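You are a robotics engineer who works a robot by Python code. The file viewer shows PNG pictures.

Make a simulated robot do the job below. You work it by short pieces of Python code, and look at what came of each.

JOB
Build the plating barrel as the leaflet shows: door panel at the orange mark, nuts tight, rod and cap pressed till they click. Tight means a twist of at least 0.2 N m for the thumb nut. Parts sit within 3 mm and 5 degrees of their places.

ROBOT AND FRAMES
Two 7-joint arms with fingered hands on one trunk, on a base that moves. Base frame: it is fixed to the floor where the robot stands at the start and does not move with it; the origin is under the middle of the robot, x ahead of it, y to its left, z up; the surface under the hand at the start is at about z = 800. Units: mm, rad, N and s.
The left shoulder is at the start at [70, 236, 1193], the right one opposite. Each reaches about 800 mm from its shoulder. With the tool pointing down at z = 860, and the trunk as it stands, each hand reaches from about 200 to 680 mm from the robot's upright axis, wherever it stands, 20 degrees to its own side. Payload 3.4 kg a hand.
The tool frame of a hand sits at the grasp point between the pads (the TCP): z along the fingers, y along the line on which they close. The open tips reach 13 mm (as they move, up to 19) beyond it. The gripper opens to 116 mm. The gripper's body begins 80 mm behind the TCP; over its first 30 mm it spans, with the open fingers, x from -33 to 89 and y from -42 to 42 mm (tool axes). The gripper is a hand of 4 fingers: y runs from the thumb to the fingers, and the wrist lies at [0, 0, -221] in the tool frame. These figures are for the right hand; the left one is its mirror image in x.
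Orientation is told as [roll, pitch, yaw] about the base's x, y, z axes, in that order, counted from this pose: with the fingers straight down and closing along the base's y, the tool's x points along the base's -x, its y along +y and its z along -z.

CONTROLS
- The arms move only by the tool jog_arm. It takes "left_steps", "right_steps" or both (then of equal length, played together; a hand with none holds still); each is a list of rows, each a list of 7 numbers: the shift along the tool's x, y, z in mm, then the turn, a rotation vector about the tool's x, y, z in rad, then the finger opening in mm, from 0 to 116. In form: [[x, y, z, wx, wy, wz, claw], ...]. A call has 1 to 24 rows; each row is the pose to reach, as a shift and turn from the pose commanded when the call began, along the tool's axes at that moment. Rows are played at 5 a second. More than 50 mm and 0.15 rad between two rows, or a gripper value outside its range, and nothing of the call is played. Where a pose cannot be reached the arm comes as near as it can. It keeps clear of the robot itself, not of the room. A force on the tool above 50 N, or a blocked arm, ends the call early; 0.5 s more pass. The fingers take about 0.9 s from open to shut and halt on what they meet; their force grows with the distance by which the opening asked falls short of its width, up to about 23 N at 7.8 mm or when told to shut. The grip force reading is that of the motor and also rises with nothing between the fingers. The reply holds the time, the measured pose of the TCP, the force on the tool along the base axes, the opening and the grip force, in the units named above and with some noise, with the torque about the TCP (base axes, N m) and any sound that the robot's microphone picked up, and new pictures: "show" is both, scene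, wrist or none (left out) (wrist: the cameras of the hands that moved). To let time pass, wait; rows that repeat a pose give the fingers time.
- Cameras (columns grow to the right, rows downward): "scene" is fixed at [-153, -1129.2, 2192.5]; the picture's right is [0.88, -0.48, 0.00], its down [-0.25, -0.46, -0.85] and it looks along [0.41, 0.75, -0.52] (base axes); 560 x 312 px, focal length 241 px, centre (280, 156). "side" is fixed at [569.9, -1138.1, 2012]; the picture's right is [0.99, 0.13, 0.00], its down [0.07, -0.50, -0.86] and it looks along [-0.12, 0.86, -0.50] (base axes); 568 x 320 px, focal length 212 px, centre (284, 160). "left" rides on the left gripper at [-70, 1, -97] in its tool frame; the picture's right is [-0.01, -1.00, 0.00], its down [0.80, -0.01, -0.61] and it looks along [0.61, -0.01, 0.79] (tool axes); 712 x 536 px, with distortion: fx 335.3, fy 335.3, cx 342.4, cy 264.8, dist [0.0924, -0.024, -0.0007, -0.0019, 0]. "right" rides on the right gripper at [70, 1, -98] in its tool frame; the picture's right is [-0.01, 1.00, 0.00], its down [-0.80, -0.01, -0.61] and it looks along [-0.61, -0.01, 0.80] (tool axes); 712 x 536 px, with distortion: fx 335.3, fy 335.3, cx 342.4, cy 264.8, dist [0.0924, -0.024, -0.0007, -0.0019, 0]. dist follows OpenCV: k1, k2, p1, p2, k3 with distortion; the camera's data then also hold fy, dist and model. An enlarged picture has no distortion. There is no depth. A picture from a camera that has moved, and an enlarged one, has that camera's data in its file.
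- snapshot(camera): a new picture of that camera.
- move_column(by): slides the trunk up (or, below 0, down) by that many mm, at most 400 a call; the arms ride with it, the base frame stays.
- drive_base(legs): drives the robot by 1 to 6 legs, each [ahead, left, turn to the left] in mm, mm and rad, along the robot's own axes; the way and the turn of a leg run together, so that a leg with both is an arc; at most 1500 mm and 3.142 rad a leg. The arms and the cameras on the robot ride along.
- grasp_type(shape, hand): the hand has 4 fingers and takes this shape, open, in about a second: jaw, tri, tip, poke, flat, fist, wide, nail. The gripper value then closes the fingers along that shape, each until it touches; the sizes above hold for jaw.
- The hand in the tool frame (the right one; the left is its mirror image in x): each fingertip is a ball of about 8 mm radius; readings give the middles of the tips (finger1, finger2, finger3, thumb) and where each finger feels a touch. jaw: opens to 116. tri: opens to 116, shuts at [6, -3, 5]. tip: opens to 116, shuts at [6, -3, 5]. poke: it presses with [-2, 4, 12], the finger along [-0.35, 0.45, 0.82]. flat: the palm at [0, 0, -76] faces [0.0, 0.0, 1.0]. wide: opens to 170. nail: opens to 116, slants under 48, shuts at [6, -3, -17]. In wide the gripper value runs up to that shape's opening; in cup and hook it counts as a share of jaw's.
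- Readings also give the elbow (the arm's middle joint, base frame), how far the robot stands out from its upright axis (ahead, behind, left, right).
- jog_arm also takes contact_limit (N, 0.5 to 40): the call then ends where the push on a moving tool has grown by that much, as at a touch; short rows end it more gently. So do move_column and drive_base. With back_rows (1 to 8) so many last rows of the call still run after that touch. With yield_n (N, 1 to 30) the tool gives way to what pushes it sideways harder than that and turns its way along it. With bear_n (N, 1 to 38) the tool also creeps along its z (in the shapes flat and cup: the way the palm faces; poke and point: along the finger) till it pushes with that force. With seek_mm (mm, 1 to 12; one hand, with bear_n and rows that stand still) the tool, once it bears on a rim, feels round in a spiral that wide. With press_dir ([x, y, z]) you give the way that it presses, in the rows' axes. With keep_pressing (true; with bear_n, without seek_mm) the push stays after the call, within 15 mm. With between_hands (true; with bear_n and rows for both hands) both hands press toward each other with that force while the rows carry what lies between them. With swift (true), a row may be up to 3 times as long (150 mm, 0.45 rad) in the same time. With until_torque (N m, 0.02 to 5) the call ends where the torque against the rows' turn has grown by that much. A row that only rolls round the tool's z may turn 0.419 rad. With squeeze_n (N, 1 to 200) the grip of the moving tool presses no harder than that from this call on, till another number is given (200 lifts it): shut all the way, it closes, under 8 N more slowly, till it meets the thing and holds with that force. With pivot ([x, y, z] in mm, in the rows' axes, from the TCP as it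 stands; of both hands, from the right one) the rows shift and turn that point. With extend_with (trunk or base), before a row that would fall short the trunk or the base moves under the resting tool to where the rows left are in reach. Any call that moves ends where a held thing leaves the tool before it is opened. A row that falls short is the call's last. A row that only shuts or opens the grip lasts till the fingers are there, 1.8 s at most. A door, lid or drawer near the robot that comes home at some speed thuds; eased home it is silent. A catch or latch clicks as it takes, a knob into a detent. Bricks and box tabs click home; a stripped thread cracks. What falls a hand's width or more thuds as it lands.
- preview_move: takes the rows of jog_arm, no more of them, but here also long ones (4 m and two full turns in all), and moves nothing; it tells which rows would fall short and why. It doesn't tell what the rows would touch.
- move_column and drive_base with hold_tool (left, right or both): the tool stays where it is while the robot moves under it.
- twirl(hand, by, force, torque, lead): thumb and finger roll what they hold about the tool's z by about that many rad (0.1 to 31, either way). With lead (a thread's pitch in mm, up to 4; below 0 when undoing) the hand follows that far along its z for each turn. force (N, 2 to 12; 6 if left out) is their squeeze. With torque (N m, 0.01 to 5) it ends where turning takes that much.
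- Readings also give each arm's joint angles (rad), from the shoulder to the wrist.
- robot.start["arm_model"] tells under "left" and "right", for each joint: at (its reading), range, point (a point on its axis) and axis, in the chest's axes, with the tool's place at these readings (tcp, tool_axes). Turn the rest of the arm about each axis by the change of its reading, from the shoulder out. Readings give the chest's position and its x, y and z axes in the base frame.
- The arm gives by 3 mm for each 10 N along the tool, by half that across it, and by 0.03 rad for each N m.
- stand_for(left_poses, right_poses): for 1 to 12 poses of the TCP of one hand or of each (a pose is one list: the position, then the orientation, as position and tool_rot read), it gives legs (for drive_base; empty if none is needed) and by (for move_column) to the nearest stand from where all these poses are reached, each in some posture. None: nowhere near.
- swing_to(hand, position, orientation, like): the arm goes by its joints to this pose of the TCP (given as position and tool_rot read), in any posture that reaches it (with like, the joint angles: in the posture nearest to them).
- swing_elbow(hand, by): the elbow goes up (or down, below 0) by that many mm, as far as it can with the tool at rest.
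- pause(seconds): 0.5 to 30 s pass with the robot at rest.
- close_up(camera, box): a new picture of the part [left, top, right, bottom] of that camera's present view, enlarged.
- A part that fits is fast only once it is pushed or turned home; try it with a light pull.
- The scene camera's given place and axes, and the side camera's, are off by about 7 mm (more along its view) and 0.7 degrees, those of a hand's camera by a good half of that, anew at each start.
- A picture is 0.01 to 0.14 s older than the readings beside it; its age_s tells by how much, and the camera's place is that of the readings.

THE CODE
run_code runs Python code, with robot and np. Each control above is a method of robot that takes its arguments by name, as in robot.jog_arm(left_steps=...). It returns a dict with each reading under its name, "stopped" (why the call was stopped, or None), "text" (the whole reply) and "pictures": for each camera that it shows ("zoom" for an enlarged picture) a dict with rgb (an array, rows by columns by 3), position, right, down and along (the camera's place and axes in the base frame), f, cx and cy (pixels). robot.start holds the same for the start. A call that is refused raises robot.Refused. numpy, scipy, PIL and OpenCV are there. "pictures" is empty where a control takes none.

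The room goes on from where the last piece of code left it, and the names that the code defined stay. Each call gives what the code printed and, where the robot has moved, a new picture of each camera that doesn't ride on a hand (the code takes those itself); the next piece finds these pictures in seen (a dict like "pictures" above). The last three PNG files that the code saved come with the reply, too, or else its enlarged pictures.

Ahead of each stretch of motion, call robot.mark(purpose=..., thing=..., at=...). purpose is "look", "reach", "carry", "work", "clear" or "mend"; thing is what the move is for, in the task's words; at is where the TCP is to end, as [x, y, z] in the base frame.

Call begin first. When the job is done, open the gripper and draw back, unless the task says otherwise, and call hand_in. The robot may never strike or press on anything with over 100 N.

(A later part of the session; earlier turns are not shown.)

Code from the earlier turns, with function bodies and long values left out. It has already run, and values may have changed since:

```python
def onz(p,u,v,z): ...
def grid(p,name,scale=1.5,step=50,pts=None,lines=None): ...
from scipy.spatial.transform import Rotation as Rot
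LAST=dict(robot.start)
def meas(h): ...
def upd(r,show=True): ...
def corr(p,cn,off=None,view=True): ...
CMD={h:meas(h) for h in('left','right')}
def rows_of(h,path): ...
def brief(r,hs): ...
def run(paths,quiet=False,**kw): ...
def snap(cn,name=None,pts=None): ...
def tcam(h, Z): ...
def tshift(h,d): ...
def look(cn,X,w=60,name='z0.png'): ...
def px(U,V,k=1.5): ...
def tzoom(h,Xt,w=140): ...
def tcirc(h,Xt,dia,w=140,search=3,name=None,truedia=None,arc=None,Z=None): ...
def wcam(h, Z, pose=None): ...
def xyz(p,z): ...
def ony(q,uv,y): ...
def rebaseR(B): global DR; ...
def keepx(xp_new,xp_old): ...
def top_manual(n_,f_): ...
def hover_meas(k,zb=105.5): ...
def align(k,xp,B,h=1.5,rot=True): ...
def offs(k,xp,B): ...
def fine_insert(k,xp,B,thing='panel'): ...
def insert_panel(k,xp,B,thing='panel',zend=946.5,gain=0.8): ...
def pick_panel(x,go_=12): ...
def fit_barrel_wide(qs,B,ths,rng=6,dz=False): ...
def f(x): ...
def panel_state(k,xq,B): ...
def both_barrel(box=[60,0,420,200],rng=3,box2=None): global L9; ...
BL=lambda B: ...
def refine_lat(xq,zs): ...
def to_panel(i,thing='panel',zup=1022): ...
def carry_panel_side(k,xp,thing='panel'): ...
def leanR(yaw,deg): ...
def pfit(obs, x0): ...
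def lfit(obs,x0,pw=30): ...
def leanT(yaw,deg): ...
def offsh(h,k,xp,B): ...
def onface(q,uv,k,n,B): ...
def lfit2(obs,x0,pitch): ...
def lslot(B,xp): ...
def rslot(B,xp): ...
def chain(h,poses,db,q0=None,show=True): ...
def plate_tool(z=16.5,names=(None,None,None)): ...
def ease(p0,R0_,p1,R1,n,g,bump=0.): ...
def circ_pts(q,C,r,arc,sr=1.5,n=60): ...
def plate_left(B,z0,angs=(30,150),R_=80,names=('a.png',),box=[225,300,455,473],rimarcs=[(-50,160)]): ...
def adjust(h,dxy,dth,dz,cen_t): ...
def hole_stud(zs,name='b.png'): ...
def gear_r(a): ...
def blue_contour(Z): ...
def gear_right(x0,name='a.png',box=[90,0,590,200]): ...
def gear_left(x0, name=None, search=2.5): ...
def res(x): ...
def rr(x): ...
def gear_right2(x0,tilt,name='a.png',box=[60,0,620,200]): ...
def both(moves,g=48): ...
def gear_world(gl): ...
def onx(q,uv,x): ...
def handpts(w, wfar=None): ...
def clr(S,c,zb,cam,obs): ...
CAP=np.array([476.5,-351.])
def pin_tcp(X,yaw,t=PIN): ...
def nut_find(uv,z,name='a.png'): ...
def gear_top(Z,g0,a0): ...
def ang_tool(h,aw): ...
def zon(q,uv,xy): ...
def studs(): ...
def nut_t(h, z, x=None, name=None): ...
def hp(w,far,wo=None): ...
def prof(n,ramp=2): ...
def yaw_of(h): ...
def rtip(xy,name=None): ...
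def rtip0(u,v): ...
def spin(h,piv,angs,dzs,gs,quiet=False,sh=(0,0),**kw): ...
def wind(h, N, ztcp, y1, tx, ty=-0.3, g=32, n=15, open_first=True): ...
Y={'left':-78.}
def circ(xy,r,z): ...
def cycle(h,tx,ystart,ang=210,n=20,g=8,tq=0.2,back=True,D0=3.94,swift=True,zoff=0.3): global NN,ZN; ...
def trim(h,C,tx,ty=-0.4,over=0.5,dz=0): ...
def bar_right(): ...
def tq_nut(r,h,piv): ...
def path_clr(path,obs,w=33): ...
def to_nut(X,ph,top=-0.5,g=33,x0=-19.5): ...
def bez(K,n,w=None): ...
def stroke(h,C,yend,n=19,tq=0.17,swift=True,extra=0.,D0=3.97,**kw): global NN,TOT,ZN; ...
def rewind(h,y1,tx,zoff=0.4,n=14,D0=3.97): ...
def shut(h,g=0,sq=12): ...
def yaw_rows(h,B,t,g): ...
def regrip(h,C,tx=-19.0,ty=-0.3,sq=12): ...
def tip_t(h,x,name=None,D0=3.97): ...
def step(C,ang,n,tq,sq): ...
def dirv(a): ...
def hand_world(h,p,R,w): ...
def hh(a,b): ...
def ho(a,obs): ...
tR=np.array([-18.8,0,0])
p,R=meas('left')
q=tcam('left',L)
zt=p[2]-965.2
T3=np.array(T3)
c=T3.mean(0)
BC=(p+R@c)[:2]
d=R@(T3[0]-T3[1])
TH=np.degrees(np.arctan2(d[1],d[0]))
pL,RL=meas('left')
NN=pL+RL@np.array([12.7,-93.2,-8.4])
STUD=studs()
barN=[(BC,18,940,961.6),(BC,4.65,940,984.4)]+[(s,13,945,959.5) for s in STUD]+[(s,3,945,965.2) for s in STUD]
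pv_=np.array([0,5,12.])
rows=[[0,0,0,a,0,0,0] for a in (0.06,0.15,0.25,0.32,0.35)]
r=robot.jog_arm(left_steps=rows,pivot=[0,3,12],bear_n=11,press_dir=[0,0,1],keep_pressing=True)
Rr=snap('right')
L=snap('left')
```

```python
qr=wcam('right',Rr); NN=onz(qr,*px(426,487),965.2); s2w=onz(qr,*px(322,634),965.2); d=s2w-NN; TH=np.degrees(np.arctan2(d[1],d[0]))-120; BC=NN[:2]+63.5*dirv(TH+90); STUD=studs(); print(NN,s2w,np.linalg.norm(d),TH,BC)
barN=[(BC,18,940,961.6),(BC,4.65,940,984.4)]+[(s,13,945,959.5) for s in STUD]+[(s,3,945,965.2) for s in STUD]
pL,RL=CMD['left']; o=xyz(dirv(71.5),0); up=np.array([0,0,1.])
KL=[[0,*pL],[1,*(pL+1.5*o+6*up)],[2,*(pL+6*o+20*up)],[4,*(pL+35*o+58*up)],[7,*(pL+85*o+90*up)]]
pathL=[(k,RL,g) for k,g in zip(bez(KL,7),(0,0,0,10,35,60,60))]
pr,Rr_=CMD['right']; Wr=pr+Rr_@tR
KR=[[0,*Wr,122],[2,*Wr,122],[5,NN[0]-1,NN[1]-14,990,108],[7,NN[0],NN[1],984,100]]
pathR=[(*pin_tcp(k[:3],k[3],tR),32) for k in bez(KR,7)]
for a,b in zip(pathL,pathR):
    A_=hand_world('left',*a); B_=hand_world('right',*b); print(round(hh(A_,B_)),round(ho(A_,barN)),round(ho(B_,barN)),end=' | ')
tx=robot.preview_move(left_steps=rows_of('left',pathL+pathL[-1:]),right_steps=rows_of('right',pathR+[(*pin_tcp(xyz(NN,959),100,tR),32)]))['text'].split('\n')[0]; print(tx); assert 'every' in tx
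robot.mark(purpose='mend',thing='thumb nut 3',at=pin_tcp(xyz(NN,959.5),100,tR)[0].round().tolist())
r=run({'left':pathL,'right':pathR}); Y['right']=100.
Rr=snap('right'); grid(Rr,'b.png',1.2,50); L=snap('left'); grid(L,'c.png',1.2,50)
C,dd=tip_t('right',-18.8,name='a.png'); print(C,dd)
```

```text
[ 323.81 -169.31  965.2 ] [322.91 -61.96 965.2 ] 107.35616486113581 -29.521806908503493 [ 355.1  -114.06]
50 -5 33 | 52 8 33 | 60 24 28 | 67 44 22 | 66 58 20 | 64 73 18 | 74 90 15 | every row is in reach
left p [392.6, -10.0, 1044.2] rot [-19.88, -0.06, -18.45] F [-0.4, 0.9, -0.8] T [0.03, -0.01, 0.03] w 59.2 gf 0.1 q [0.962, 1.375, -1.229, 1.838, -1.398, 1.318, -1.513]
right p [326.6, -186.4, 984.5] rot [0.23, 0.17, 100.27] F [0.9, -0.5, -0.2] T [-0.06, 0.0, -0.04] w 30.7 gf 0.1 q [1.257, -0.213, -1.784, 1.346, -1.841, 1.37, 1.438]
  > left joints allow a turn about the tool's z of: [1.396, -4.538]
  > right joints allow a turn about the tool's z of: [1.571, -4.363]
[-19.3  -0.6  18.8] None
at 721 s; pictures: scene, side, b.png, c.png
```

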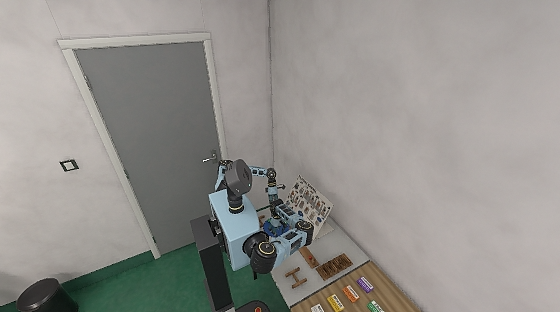

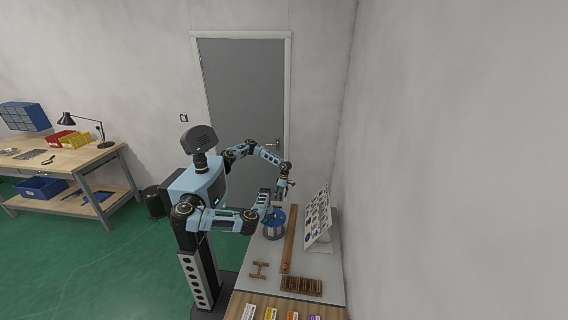

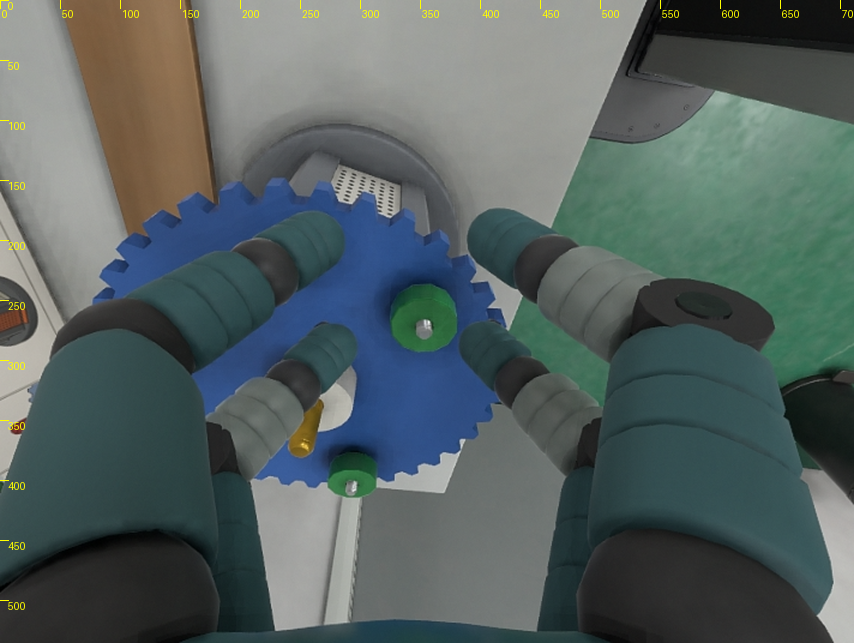

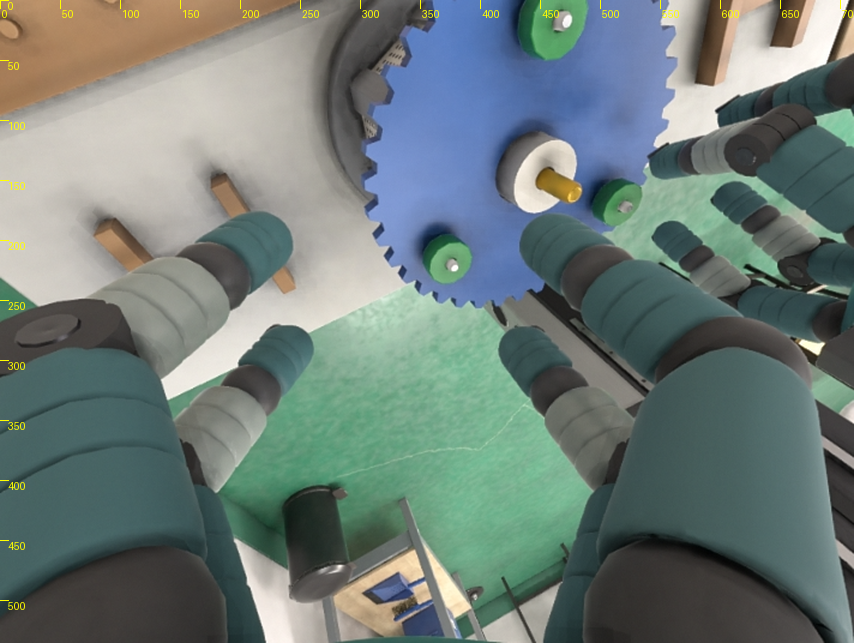

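```python
def tip_at(h,uv,q,name=None):
    z=0.5*(LAST[h+'_position'][2]+CMD[h][0][2])-965.2; X0=onz(q,*uv,z); C,C2,dd,e=tcirc(h,X0,3.97,w=60,search=1.0,name=name); return C,dd,e
q=tcam('right',Rr); C,dd,e=tip_at('right',px(424,333,1.2),q,'a.png'); print(C,dd,e); pr,Rr_=CMD['right']; NN=pr+Rr_@C; print(NN)
def pose_left(uvs):
    ql=wcam('left',snap('left'),meas('left')); P=np.array([onz(ql,*px(*uv,1.2),965.2)[:2] for uv in uvs]); c=P.mean(0); d=P[0]-P[1]
    print('tips',P.round(1).tolist(),'BC',c,'TH %.1f'%np.degrees(np.arctan2(d[1],d[0])),[round(np.linalg.norm(P[i]-P[i-1])) for i in range(3)]); return c,np.degrees(np.arctan2(d[1],d[0]))
BC,TH=pose_left([(567,20),(454,268),(629,207)])
```

```text
[-28.73   6.2   19.05] 3.99 0.01
[ 315.98 -160.61  964.95]
tips [[421.7, -120.6], [336.7, -50.4], [319.8, -158.8]] BC [ 359.41 -109.94] TH -39.5 [109, 110, 110]
at 721 s; pictures: a.png
```

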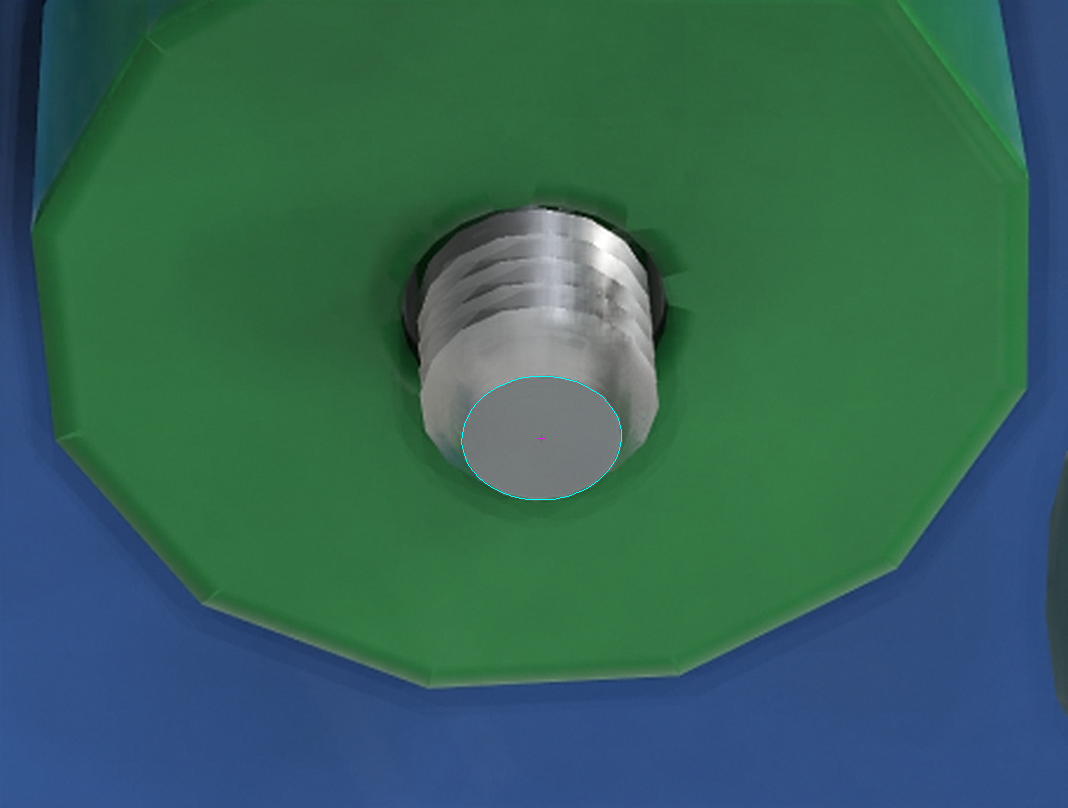

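```python
pr,Rr_=CMD['right']; d=C-np.array([-18.8,-0.3,-6.3])
path=[(pr+Rr_@(d*[a,a,b]),Rr_,32) for a,b in ((.55,.15),(.95,.4),(1,.7),(1,.92),(1,1))]
tx=robot.preview_move(right_steps=rows_of('right',path))['text'].split('\n')[0]; print(tx); assert 'every' in tx
r=run({'right':path}); print(r['right_fingertips'])
C,dd=tip_t('right',-18.8,name='a.png'); print(C,dd)
Z=tzoom('right',np.array([-18.8,0,2]),130); grid(Z,'b.png',1.5,50,pts=[[-18.85,16,4.8],[-18.85,-16,4.8],[-18.85,0,-0.5]])
```

```text
every row is in reach
right p [318.8, -178.3, 958.3] rot [0.23, 0.17, 100.27] F [0.5, -0.3, -0.8] T [-0.03, 0.01, 0.02] w 30.7 gf 0.1 q [1.206, -0.258, -1.827, 1.274, -1.868, 1.328, 1.433]
  > right joints allow a turn about the tool's z of: [1.571, -4.363]
[[19.1, 23.5, 4.5], [-19.2, 23.1, 5.1], [-18.5, -24.3, 5.1], [19.0, -24.1, 5.2]]
[-19.14   0.29  -6.92] 3.99
at 722 s; pictures: scene, side, a.png, b.png
```

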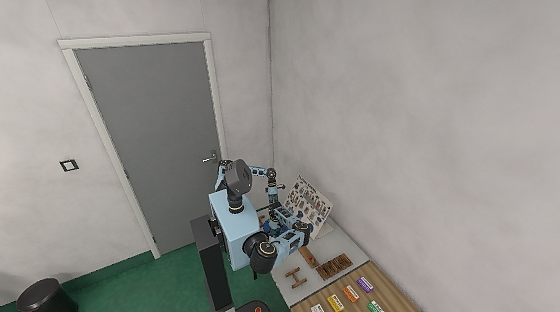

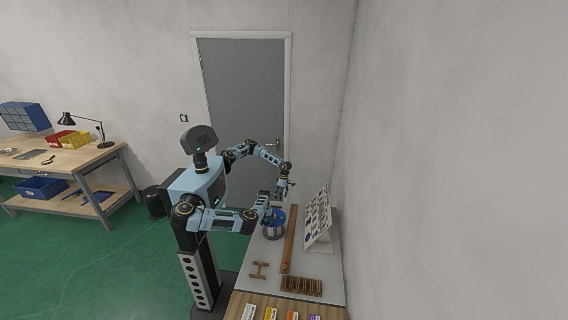

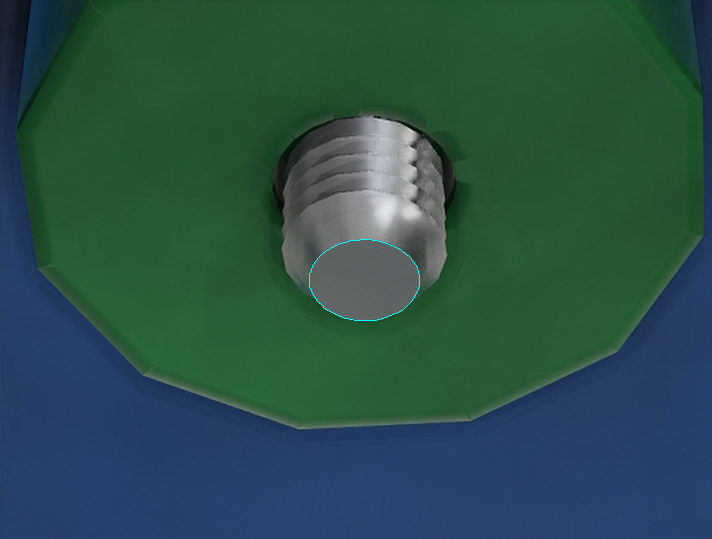

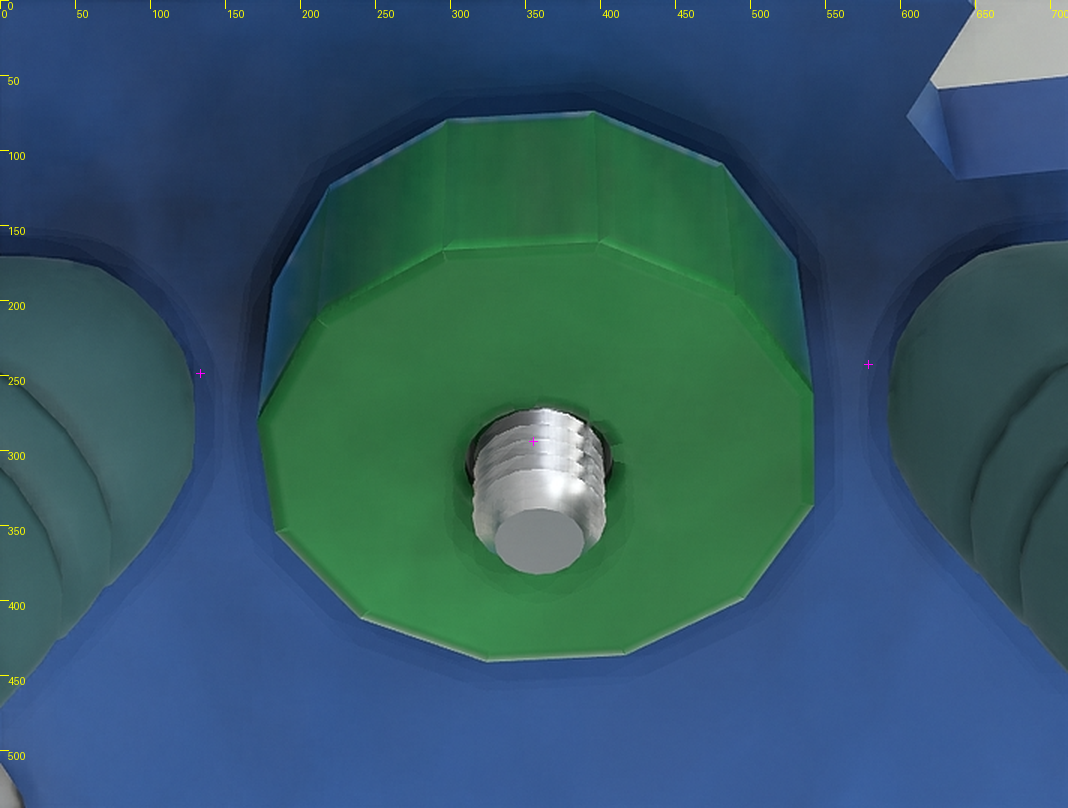

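```python
pr,Rr_=CMD['right']; p2=tshift('right',[-1.1,0.5,-0.3])
r=run({'right':[(p2,Rr_,30)]+[(p2,Rr_,0)]*5},squeeze_n=17); print(r['right_fingertips'])
C,dd=tip_t('right',-18.8,name='a.png'); print(C,dd)
```

```text
right p [319.6, -177.7, 958.3] rot [0.29, 0.23, 100.38] F [0.1, -1.7, -1.3] T [-0.03, 0.0, 0.05] w 4.7 gf 16.9 q [1.204, -0.264, -1.827, 1.267, -1.869, 1.328, 1.431]
  > left_mean force: [-0.18, 0.07, -0.05]
  > right_mean force: [-0.14, -0.58, -1.54]
  > right_touch: [-, [-18.7, 11.4, 3.6], [-18.3, -11.4, 4.1], -]
  > right joints allow a turn about the tool's z of: [1.571, -4.363]
[[19.2, 6.1, 4.3], [-18.9, 16.8, 4.3], [-18.7, -16.7, 3.9], [18.1, -4.0, 4.1]]
[-18.31   0.18  -7.18] 4.04
at 724 s; pictures: scene, side, a.png
```

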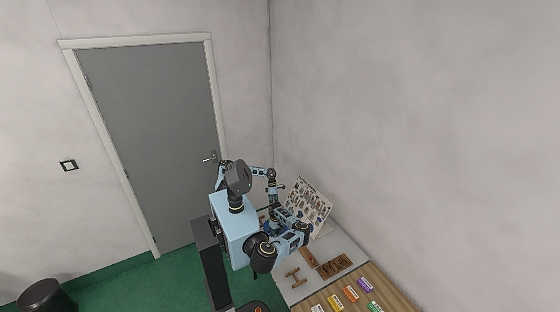

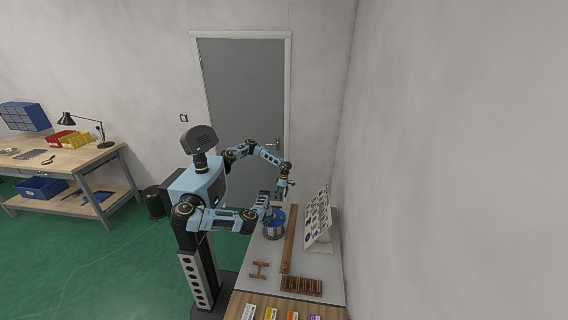

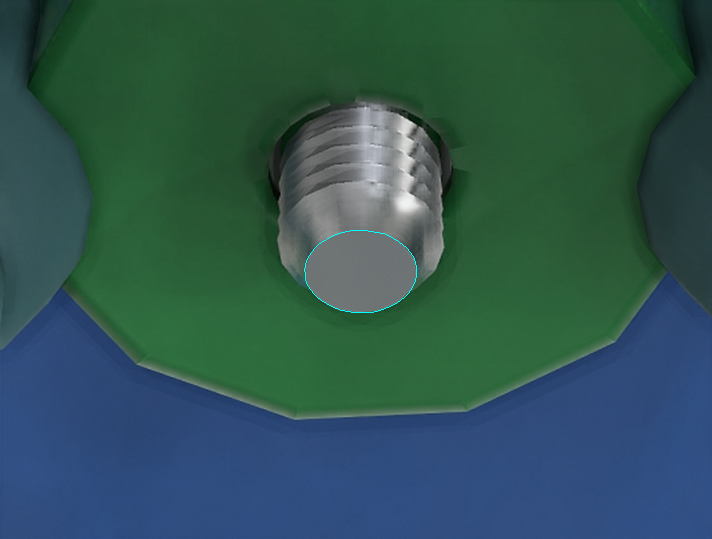

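```python
pr,Rr_=CMD['right']; tN=np.array([C[0],C[1],0]); N0=pr+Rr_@tN; TH0=TH; B0=N0[:2]+63.5*dirv(TH0+90); B1=np.array([336,-153.]); dT=32.
def draw(s):
    return (*pin_tcp(xyz(B0+(B1-B0)*s-63.5*dirv(TH0+90+dT*s),N0[2]),100+dT*s,tN),0)
robot.mark(purpose='mend',thing='barrel',at=draw(1)[0].round().tolist())
r=run({'right':[draw(s) for s in 0.5*prof(6,1)]})
C,dd=tip_t('right',-18.5,name='a.png'); print(C,dd,'T %.2f'%tq_nut(r,'right',C))
L=snap('left'); grid(L,'c.png',1.2,50)
```

```text
right p [330.2, -206.0, 957.1] rot [-0.11, -0.06, 115.97] F [0.0, 3.4, -0.9] T [-0.01, 0.01, 0.0] w 4.6 gf 16.9 q [1.246, -0.155, -1.85, 1.384, -1.859, 1.299, 1.169]
  > right_touch: [-, [-19.2, 12.4, 4.9], [-18.3, -12.0, 4.6], -]
  > right joints allow a turn about the tool's z of: [1.92, -4.189]
[-18.72   0.05  -7.45] 4.0 T 0.03
at 726 s; pictures: scene, side, a.png, c.png
```

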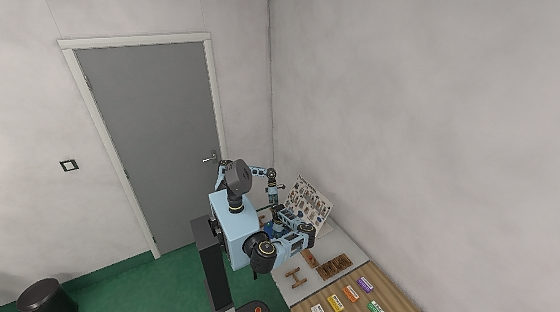

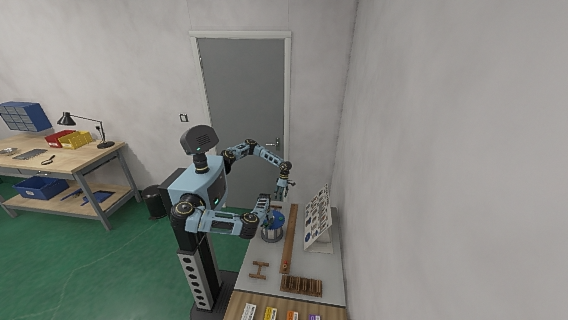

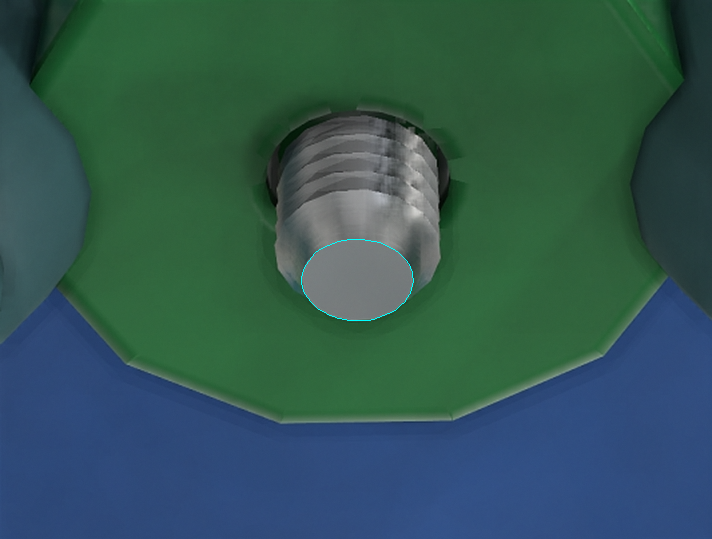

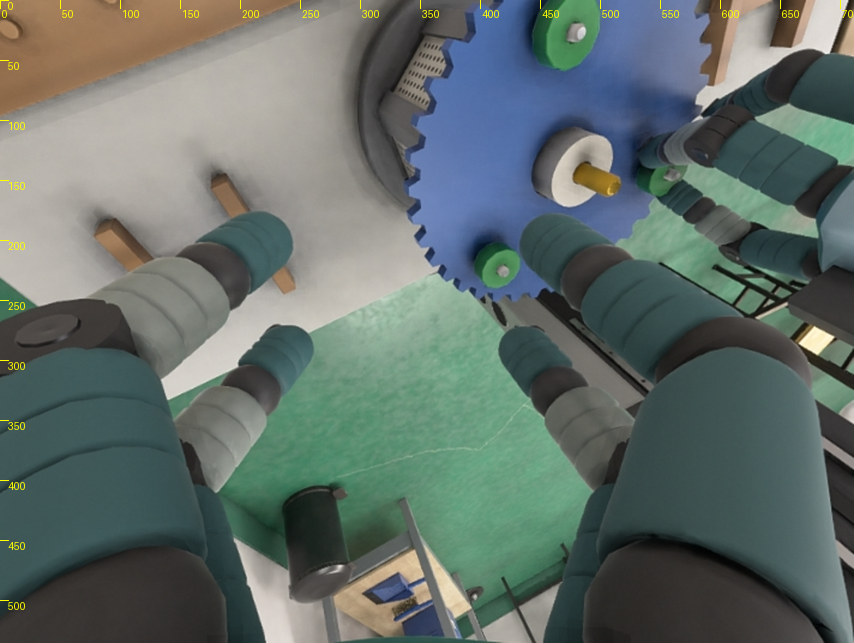

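```python
BC,TH=pose_left([(579,33),(504,272),(677,175)])
r=run({'right':[draw(0.5+s) for s in 0.5*prof(6,1)]}); Y['right']=132.
C,dd=tip_t('right',-18.5,name='a.png'); print(C,dd,'T %.2f'%tq_nut(r,'right',C))
L=snap('left'); grid(L,'c.png',1.2,50)
```

```text
tips [[415.4, -126.0], [317.8, -78.1], [324.8, -188.7]] BC [ 352.68 -130.94] TH -26.2 [110, 109, 111]
right p [341.4, -227.6, 957.8] rot [0.0, -0.06, 131.95] F [-0.8, 4.3, -2.3] T [0.0, -0.01, -0.12] w 4.6 gf 16.6 q [1.279, -0.082, -1.868, 1.447, -1.84, 1.271, 0.88]
  > right_touch: [-, [-19.0, 11.6, 4.2], [-18.1, -13.2, 4.4], -]
  > right joints allow a turn about the tool's z of: [2.443, -3.84]
[-19.    -0.19  -7.17] 4.01 T -0.08
at 728 s; pictures: scene, side, a.png, c.png
```

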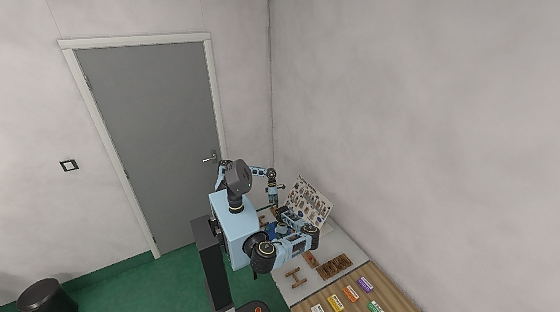

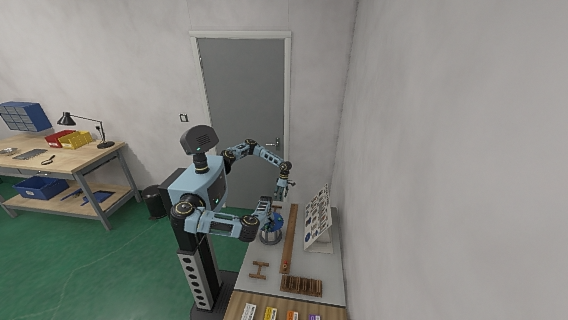

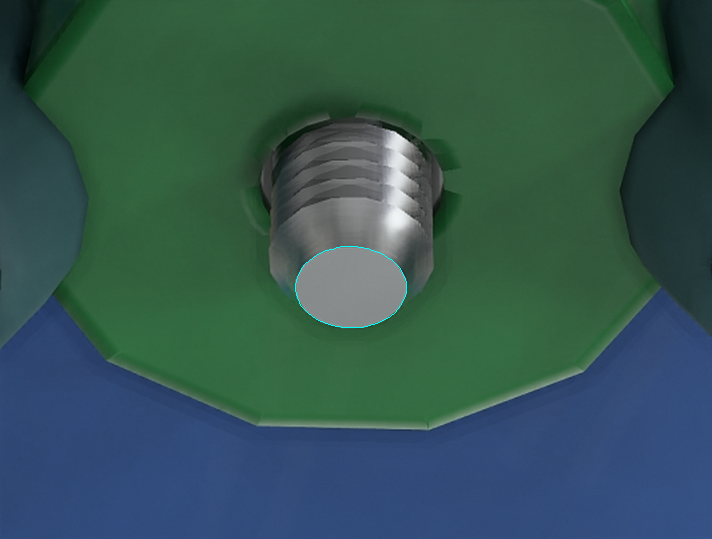

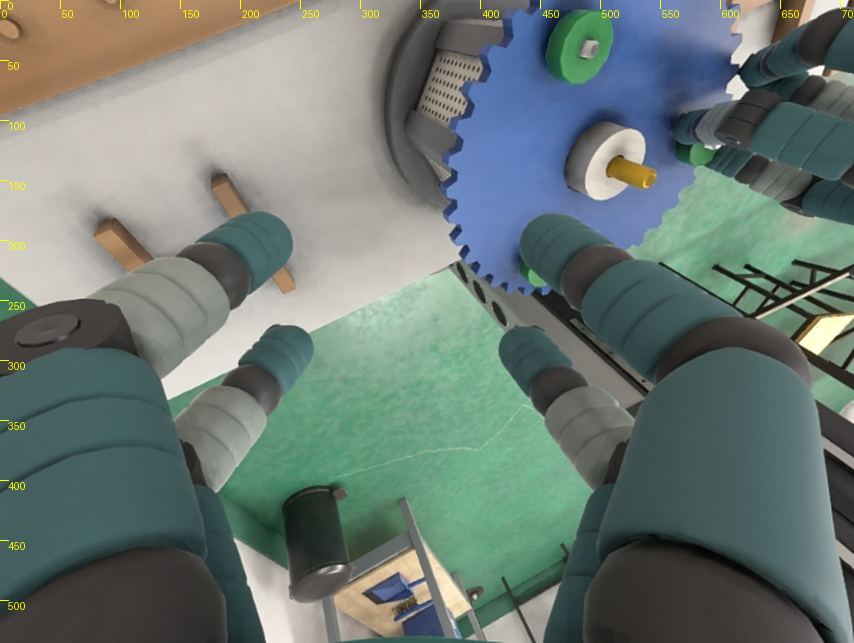

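```python
robot.mark(purpose='work',thing='thumb nut 3',at=CMD['right'][0].round().tolist())
pr,Rr_=CMD['right']; p2=tshift('right',[-0.6,-0.5,0.3])
r=run({'right':[(p2,Rr_,0)]*2},squeeze_n=23,quiet=True); C,dd=tip_t('right',-18.8); print(r['right_grasp_force'],r['right_ft_force'],C,dd)
log=[]
if r['right_grasp_force']>20 and dd and abs(C[0]+18.7)<1.2:
  for i,ang in enumerate((16,12,12)):
    u=np.arange(1,4)/3
    r=spin('right',[C[0],C[1],0],np.radians(ang)*u,0*u,[0]*3,quiet=True); Y['right']-=ang
    T=tq_nut(r,'right',C); C,dd=tip_t('right',C[0],name='abc'[i]+'.png')
    print('yaw %.0f T %.2f'%(Y['right'],T),'F',r['right_ft_force'],'gf',r['right_grasp_force'],'C',C,dd,r['stopped'])
    if T>0.27 or not dd or abs(C[0]+18.7)>1.3 or r['stopped']: break
```

```text
23.4 [0.3, 3.0, -1.6] [-18.9   -0.28  -7.34] 4.0
yaw 116 T 0.25 F [-0.1, 1.9, -0.9] gf 22.9 C [-18.54  -0.34  -7.61] 4.0 None
yaw 104 T 0.28 F [-0.1, 2.1, 1.0] gf 23.4 C [-18.86  -0.25  -7.63] 4.01 None
at 730 s; pictures: scene, side, a.png, b.png
```

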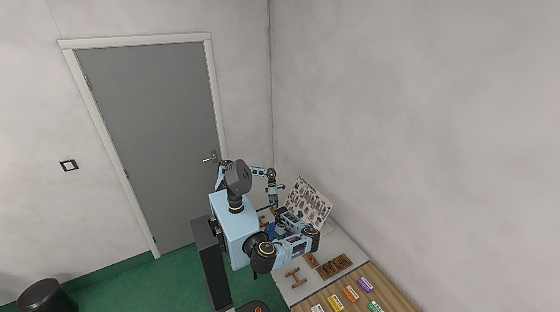

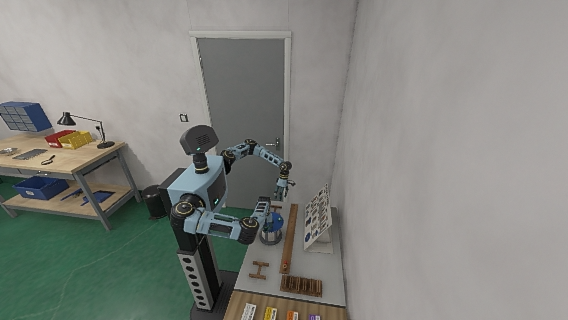

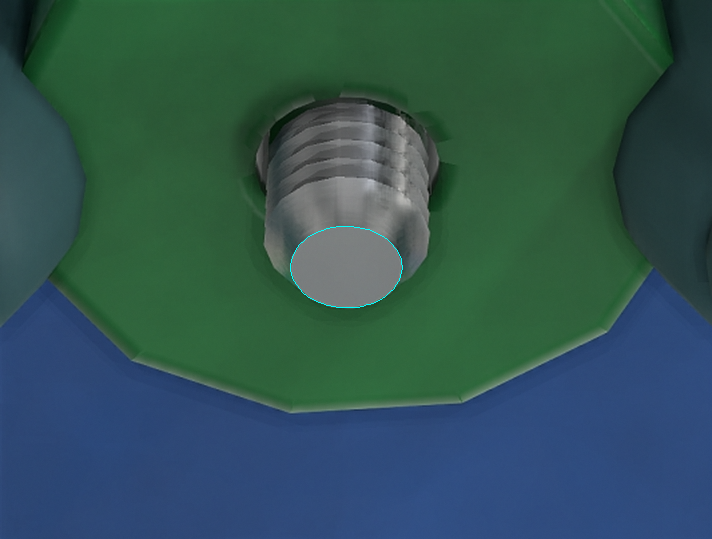

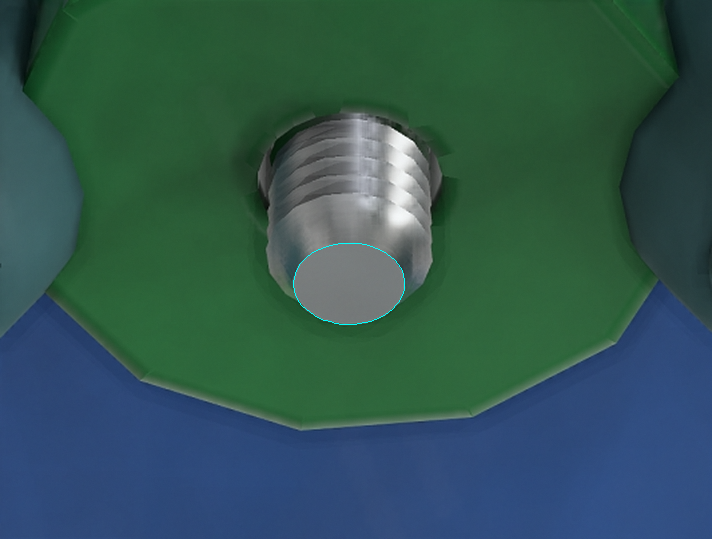

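```python
L0=snap('left')
u=np.arange(1,3)/2
r=spin('right',[C[0],C[1],0],np.radians(7)*u,0*u,[0]*2,quiet=True); Y['right']-=7
T=tq_nut(r,'right',C); C,dd=tip_t('right',C[0],name='a.png'); print('T %.2f'%T,r['right_wrist_torque'],r['right_ft_force'],C,dd,r.get('heard'),r['stopped'])
L=snap('left'); grid(L0,'b.png',1.2,50); grid(L,'c.png',1.2,50)
```

```text
T 0.36 [0.04, 0.02, 0.35] [0.1, 2.0, 0.7] [-18.86  -0.28  -7.57] 4.03 None None
at 731 s; pictures: scene, side, a.png, b.png, c.png
```

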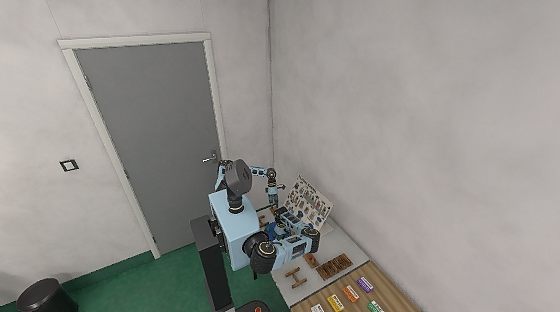

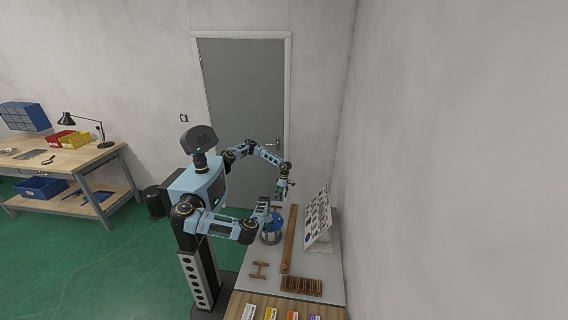

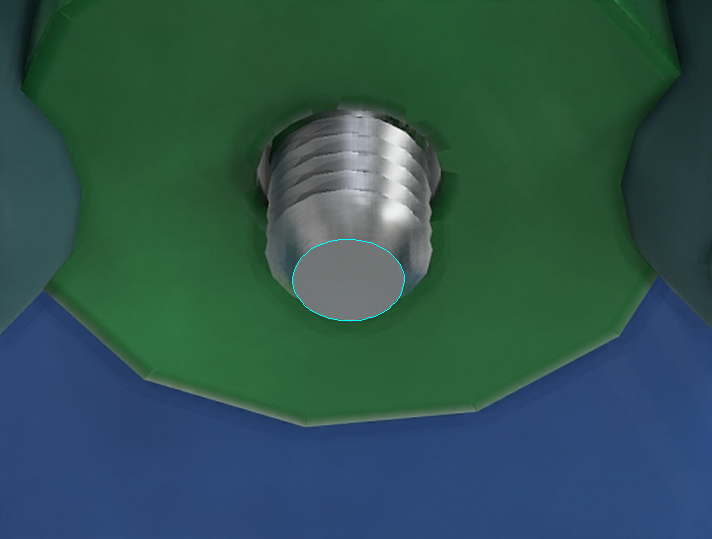

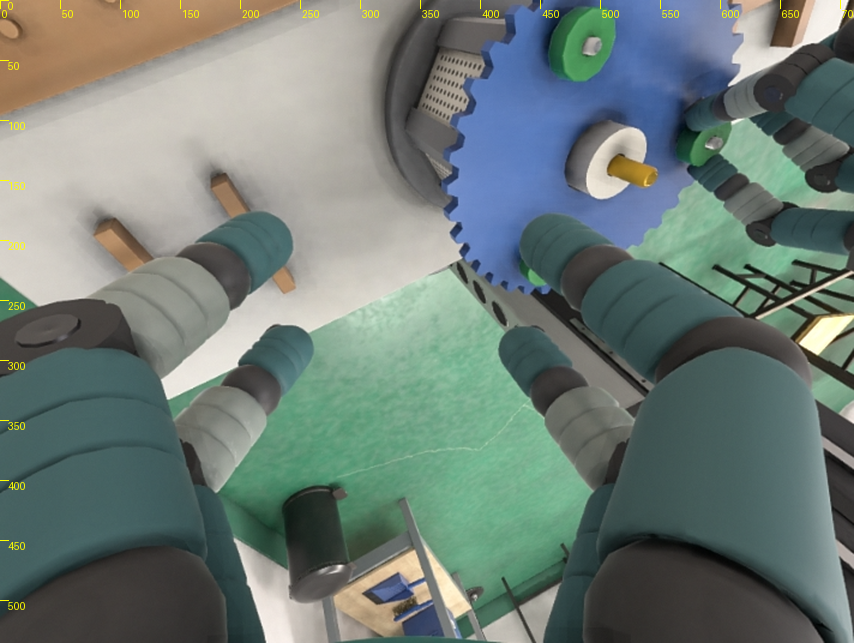

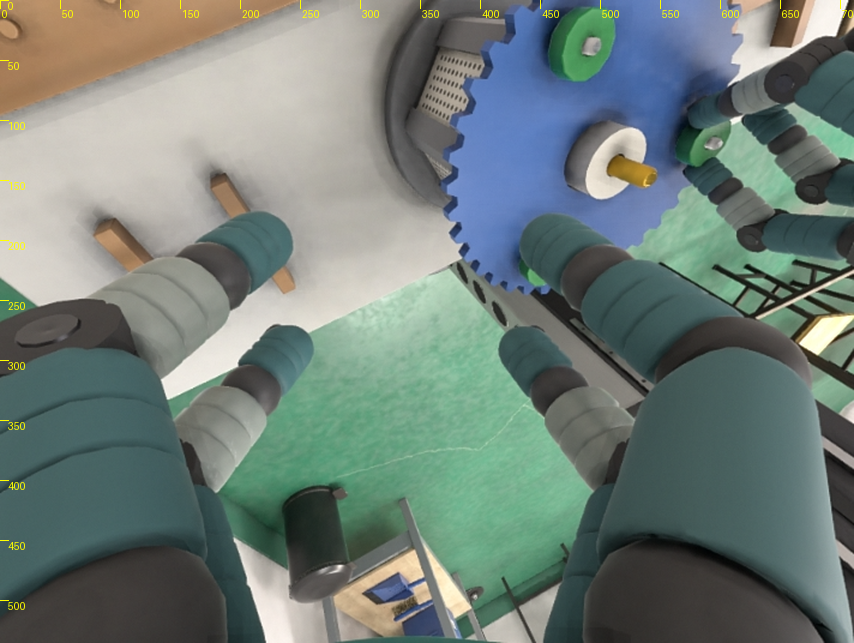

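```python
ql=wcam('left',L,meas('left')); a_=onz(ql,*px(592,47,1.2),965.2); b_=onz(ql,*px(717,143,1.2),965.2); d=a_-b_; TH=np.degrees(np.arctan2(d[1],d[0]))-60; BC=b_[:2]+63.5*dirv(TH+90); print(a_,b_,np.linalg.norm(d),TH,BC, onz(ql,*px(651,177,1.2),984.4))
Z=look('side',[440,-370,830],70,'a.png'); q=corr(Z,'side'); grid(q,'a.png',2,0,pts=[[476.5,-351,829.4],[476.3,-389,836],[476,-430,800],[476,-430,850]])
Z=look('scene',[476,-370,830],40,'b.png')
```

```text
[ 408.38 -132.28  965.2 ] [ 332.93 -211.68  965.2 ] 109.53085665128454 -13.537373772638936 [ 347.79 -149.95] [ 347.75 -151.87  984.4 ]
at 731 s; pictures: a.png, b.png
```

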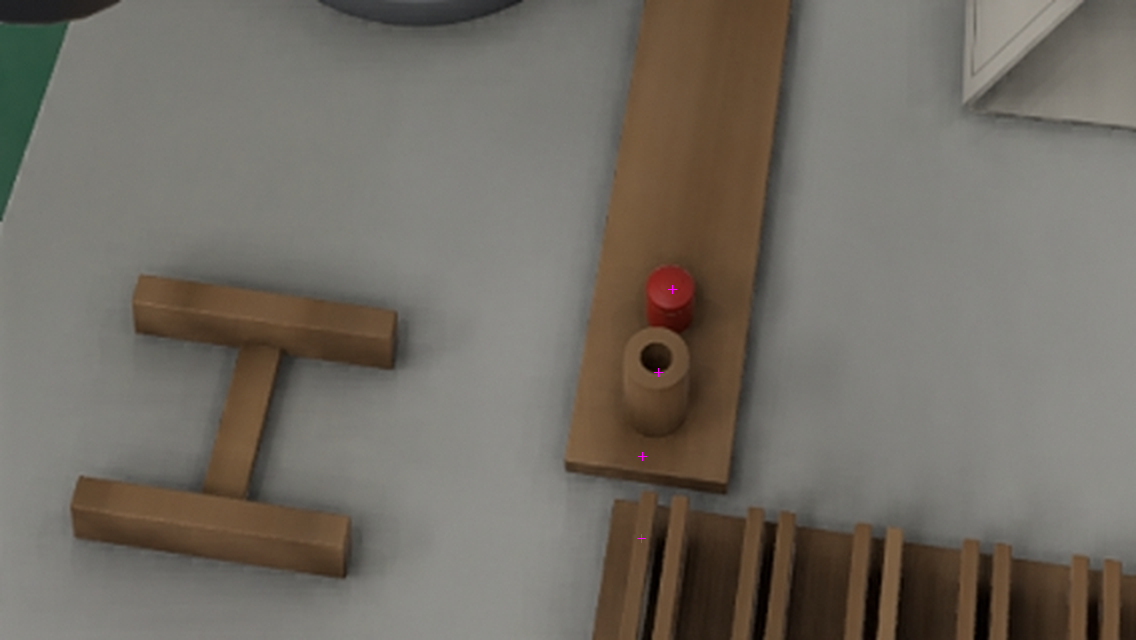

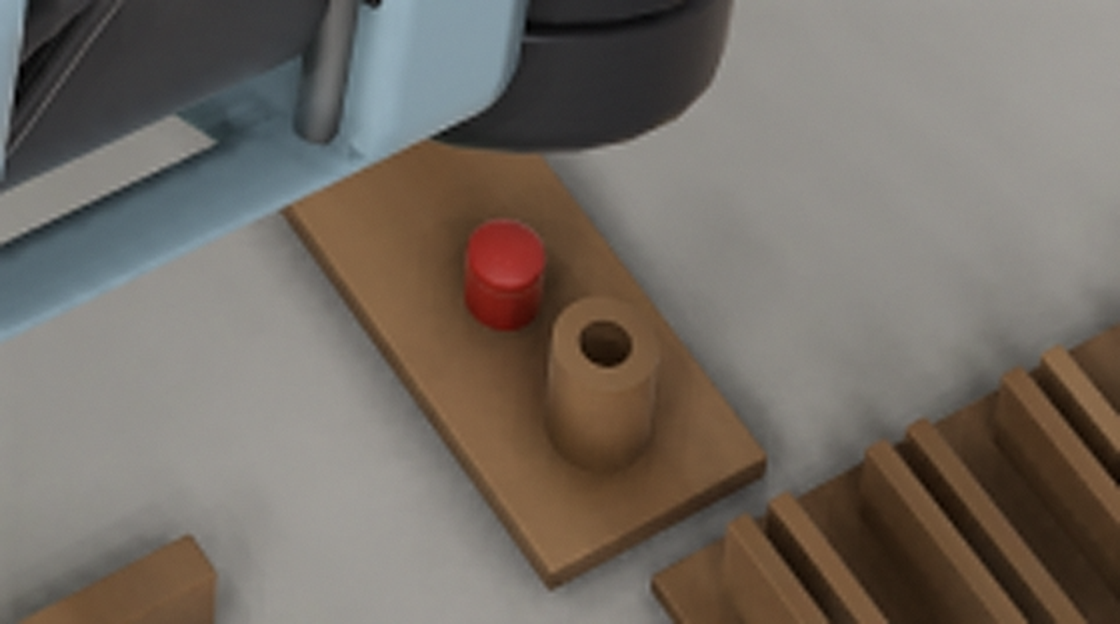

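```python
BC=BC-[3,1]; STUD=studs()
barN=[(BC,92,800,822),(BC,78,800,936),(BC,90.5,930,943),(BC,18,940,961.6),(BC,4.65,940,984.4)]+[(s,13,945,959.5) for s in STUD[:2]]+[(np.array([476.3,-389]),14,811,846),(CAP,9,811,829.4)]
pr,Rr_=CMD['right']; tC=np.array([18.8,0,0]); W=pr+Rr_@tC; y0=Y['right']
K=[[0,*W,y0],[1.2,W[0],W[1],970,y0],[2.5,W[0]+5,W[1]-6,988,y0],[5,392,-298,982,94],[7,450,-338,940,91],[9,474,-350,888,90],[11,*CAP,864,90]]
path=[(pr,Rr_,32)]+[(*pin_tcp(k[:3],k[3],tC),g) for k,g in zip(bez(K,11),[32]*4+[30,28]+[27]*5)]
m=[round(ho(hand_world('right',*a),barN)) for a in path]; print(m,[round(ho(hand_world('right',*a),[(STUD[2],13,945,959.5),(STUD[2],3,945,965.2)])) for a in path]); assert min(m)>=1
tx=robot.preview_move(right_steps=rows_of('right',path))['text'].split('\n')[0]; print(tx); assert 'every' in tx
robot.mark(purpose='reach',thing='red cap',at=pin_tcp(xyz(CAP,828),90,tC)[0].round().tolist())
r=run({'right':path}); Y['right']=90.
Rr=snap('right'); grid(Rr,'b.png',1.2,50)
pr,Rr_=CMD['right']; Z=tzoom('right',Rr_.T@(xyz(CAP,825)-pr),110); grid(Z,'a.png',1.5,50)
L=snap('left'); grid(L,'c.png',1.2,50)
```

```text
[3, 12, 28, 32, 30, 33, 48, 64, 61, 40, 29, 24] [0, 1, 14, 17, 21, 44, 69, 88, 103, 114, 119, 123]
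every row is in reach
right p [477.7, -330.3, 862.7] rot [0.06, 0.34, 90.07] F [-0.4, 0.5, 0.0] T [-0.02, 0.02, -0.06] w 27.1 gf 0.0 q [1.089, -0.012, -1.803, 0.855, -1.82, 1.1, 0.983]
  > right joints allow a turn about the tool's z of: [2.094, -3.84]
at 735 s; pictures: scene, side, b.png, a.png, c.png
```

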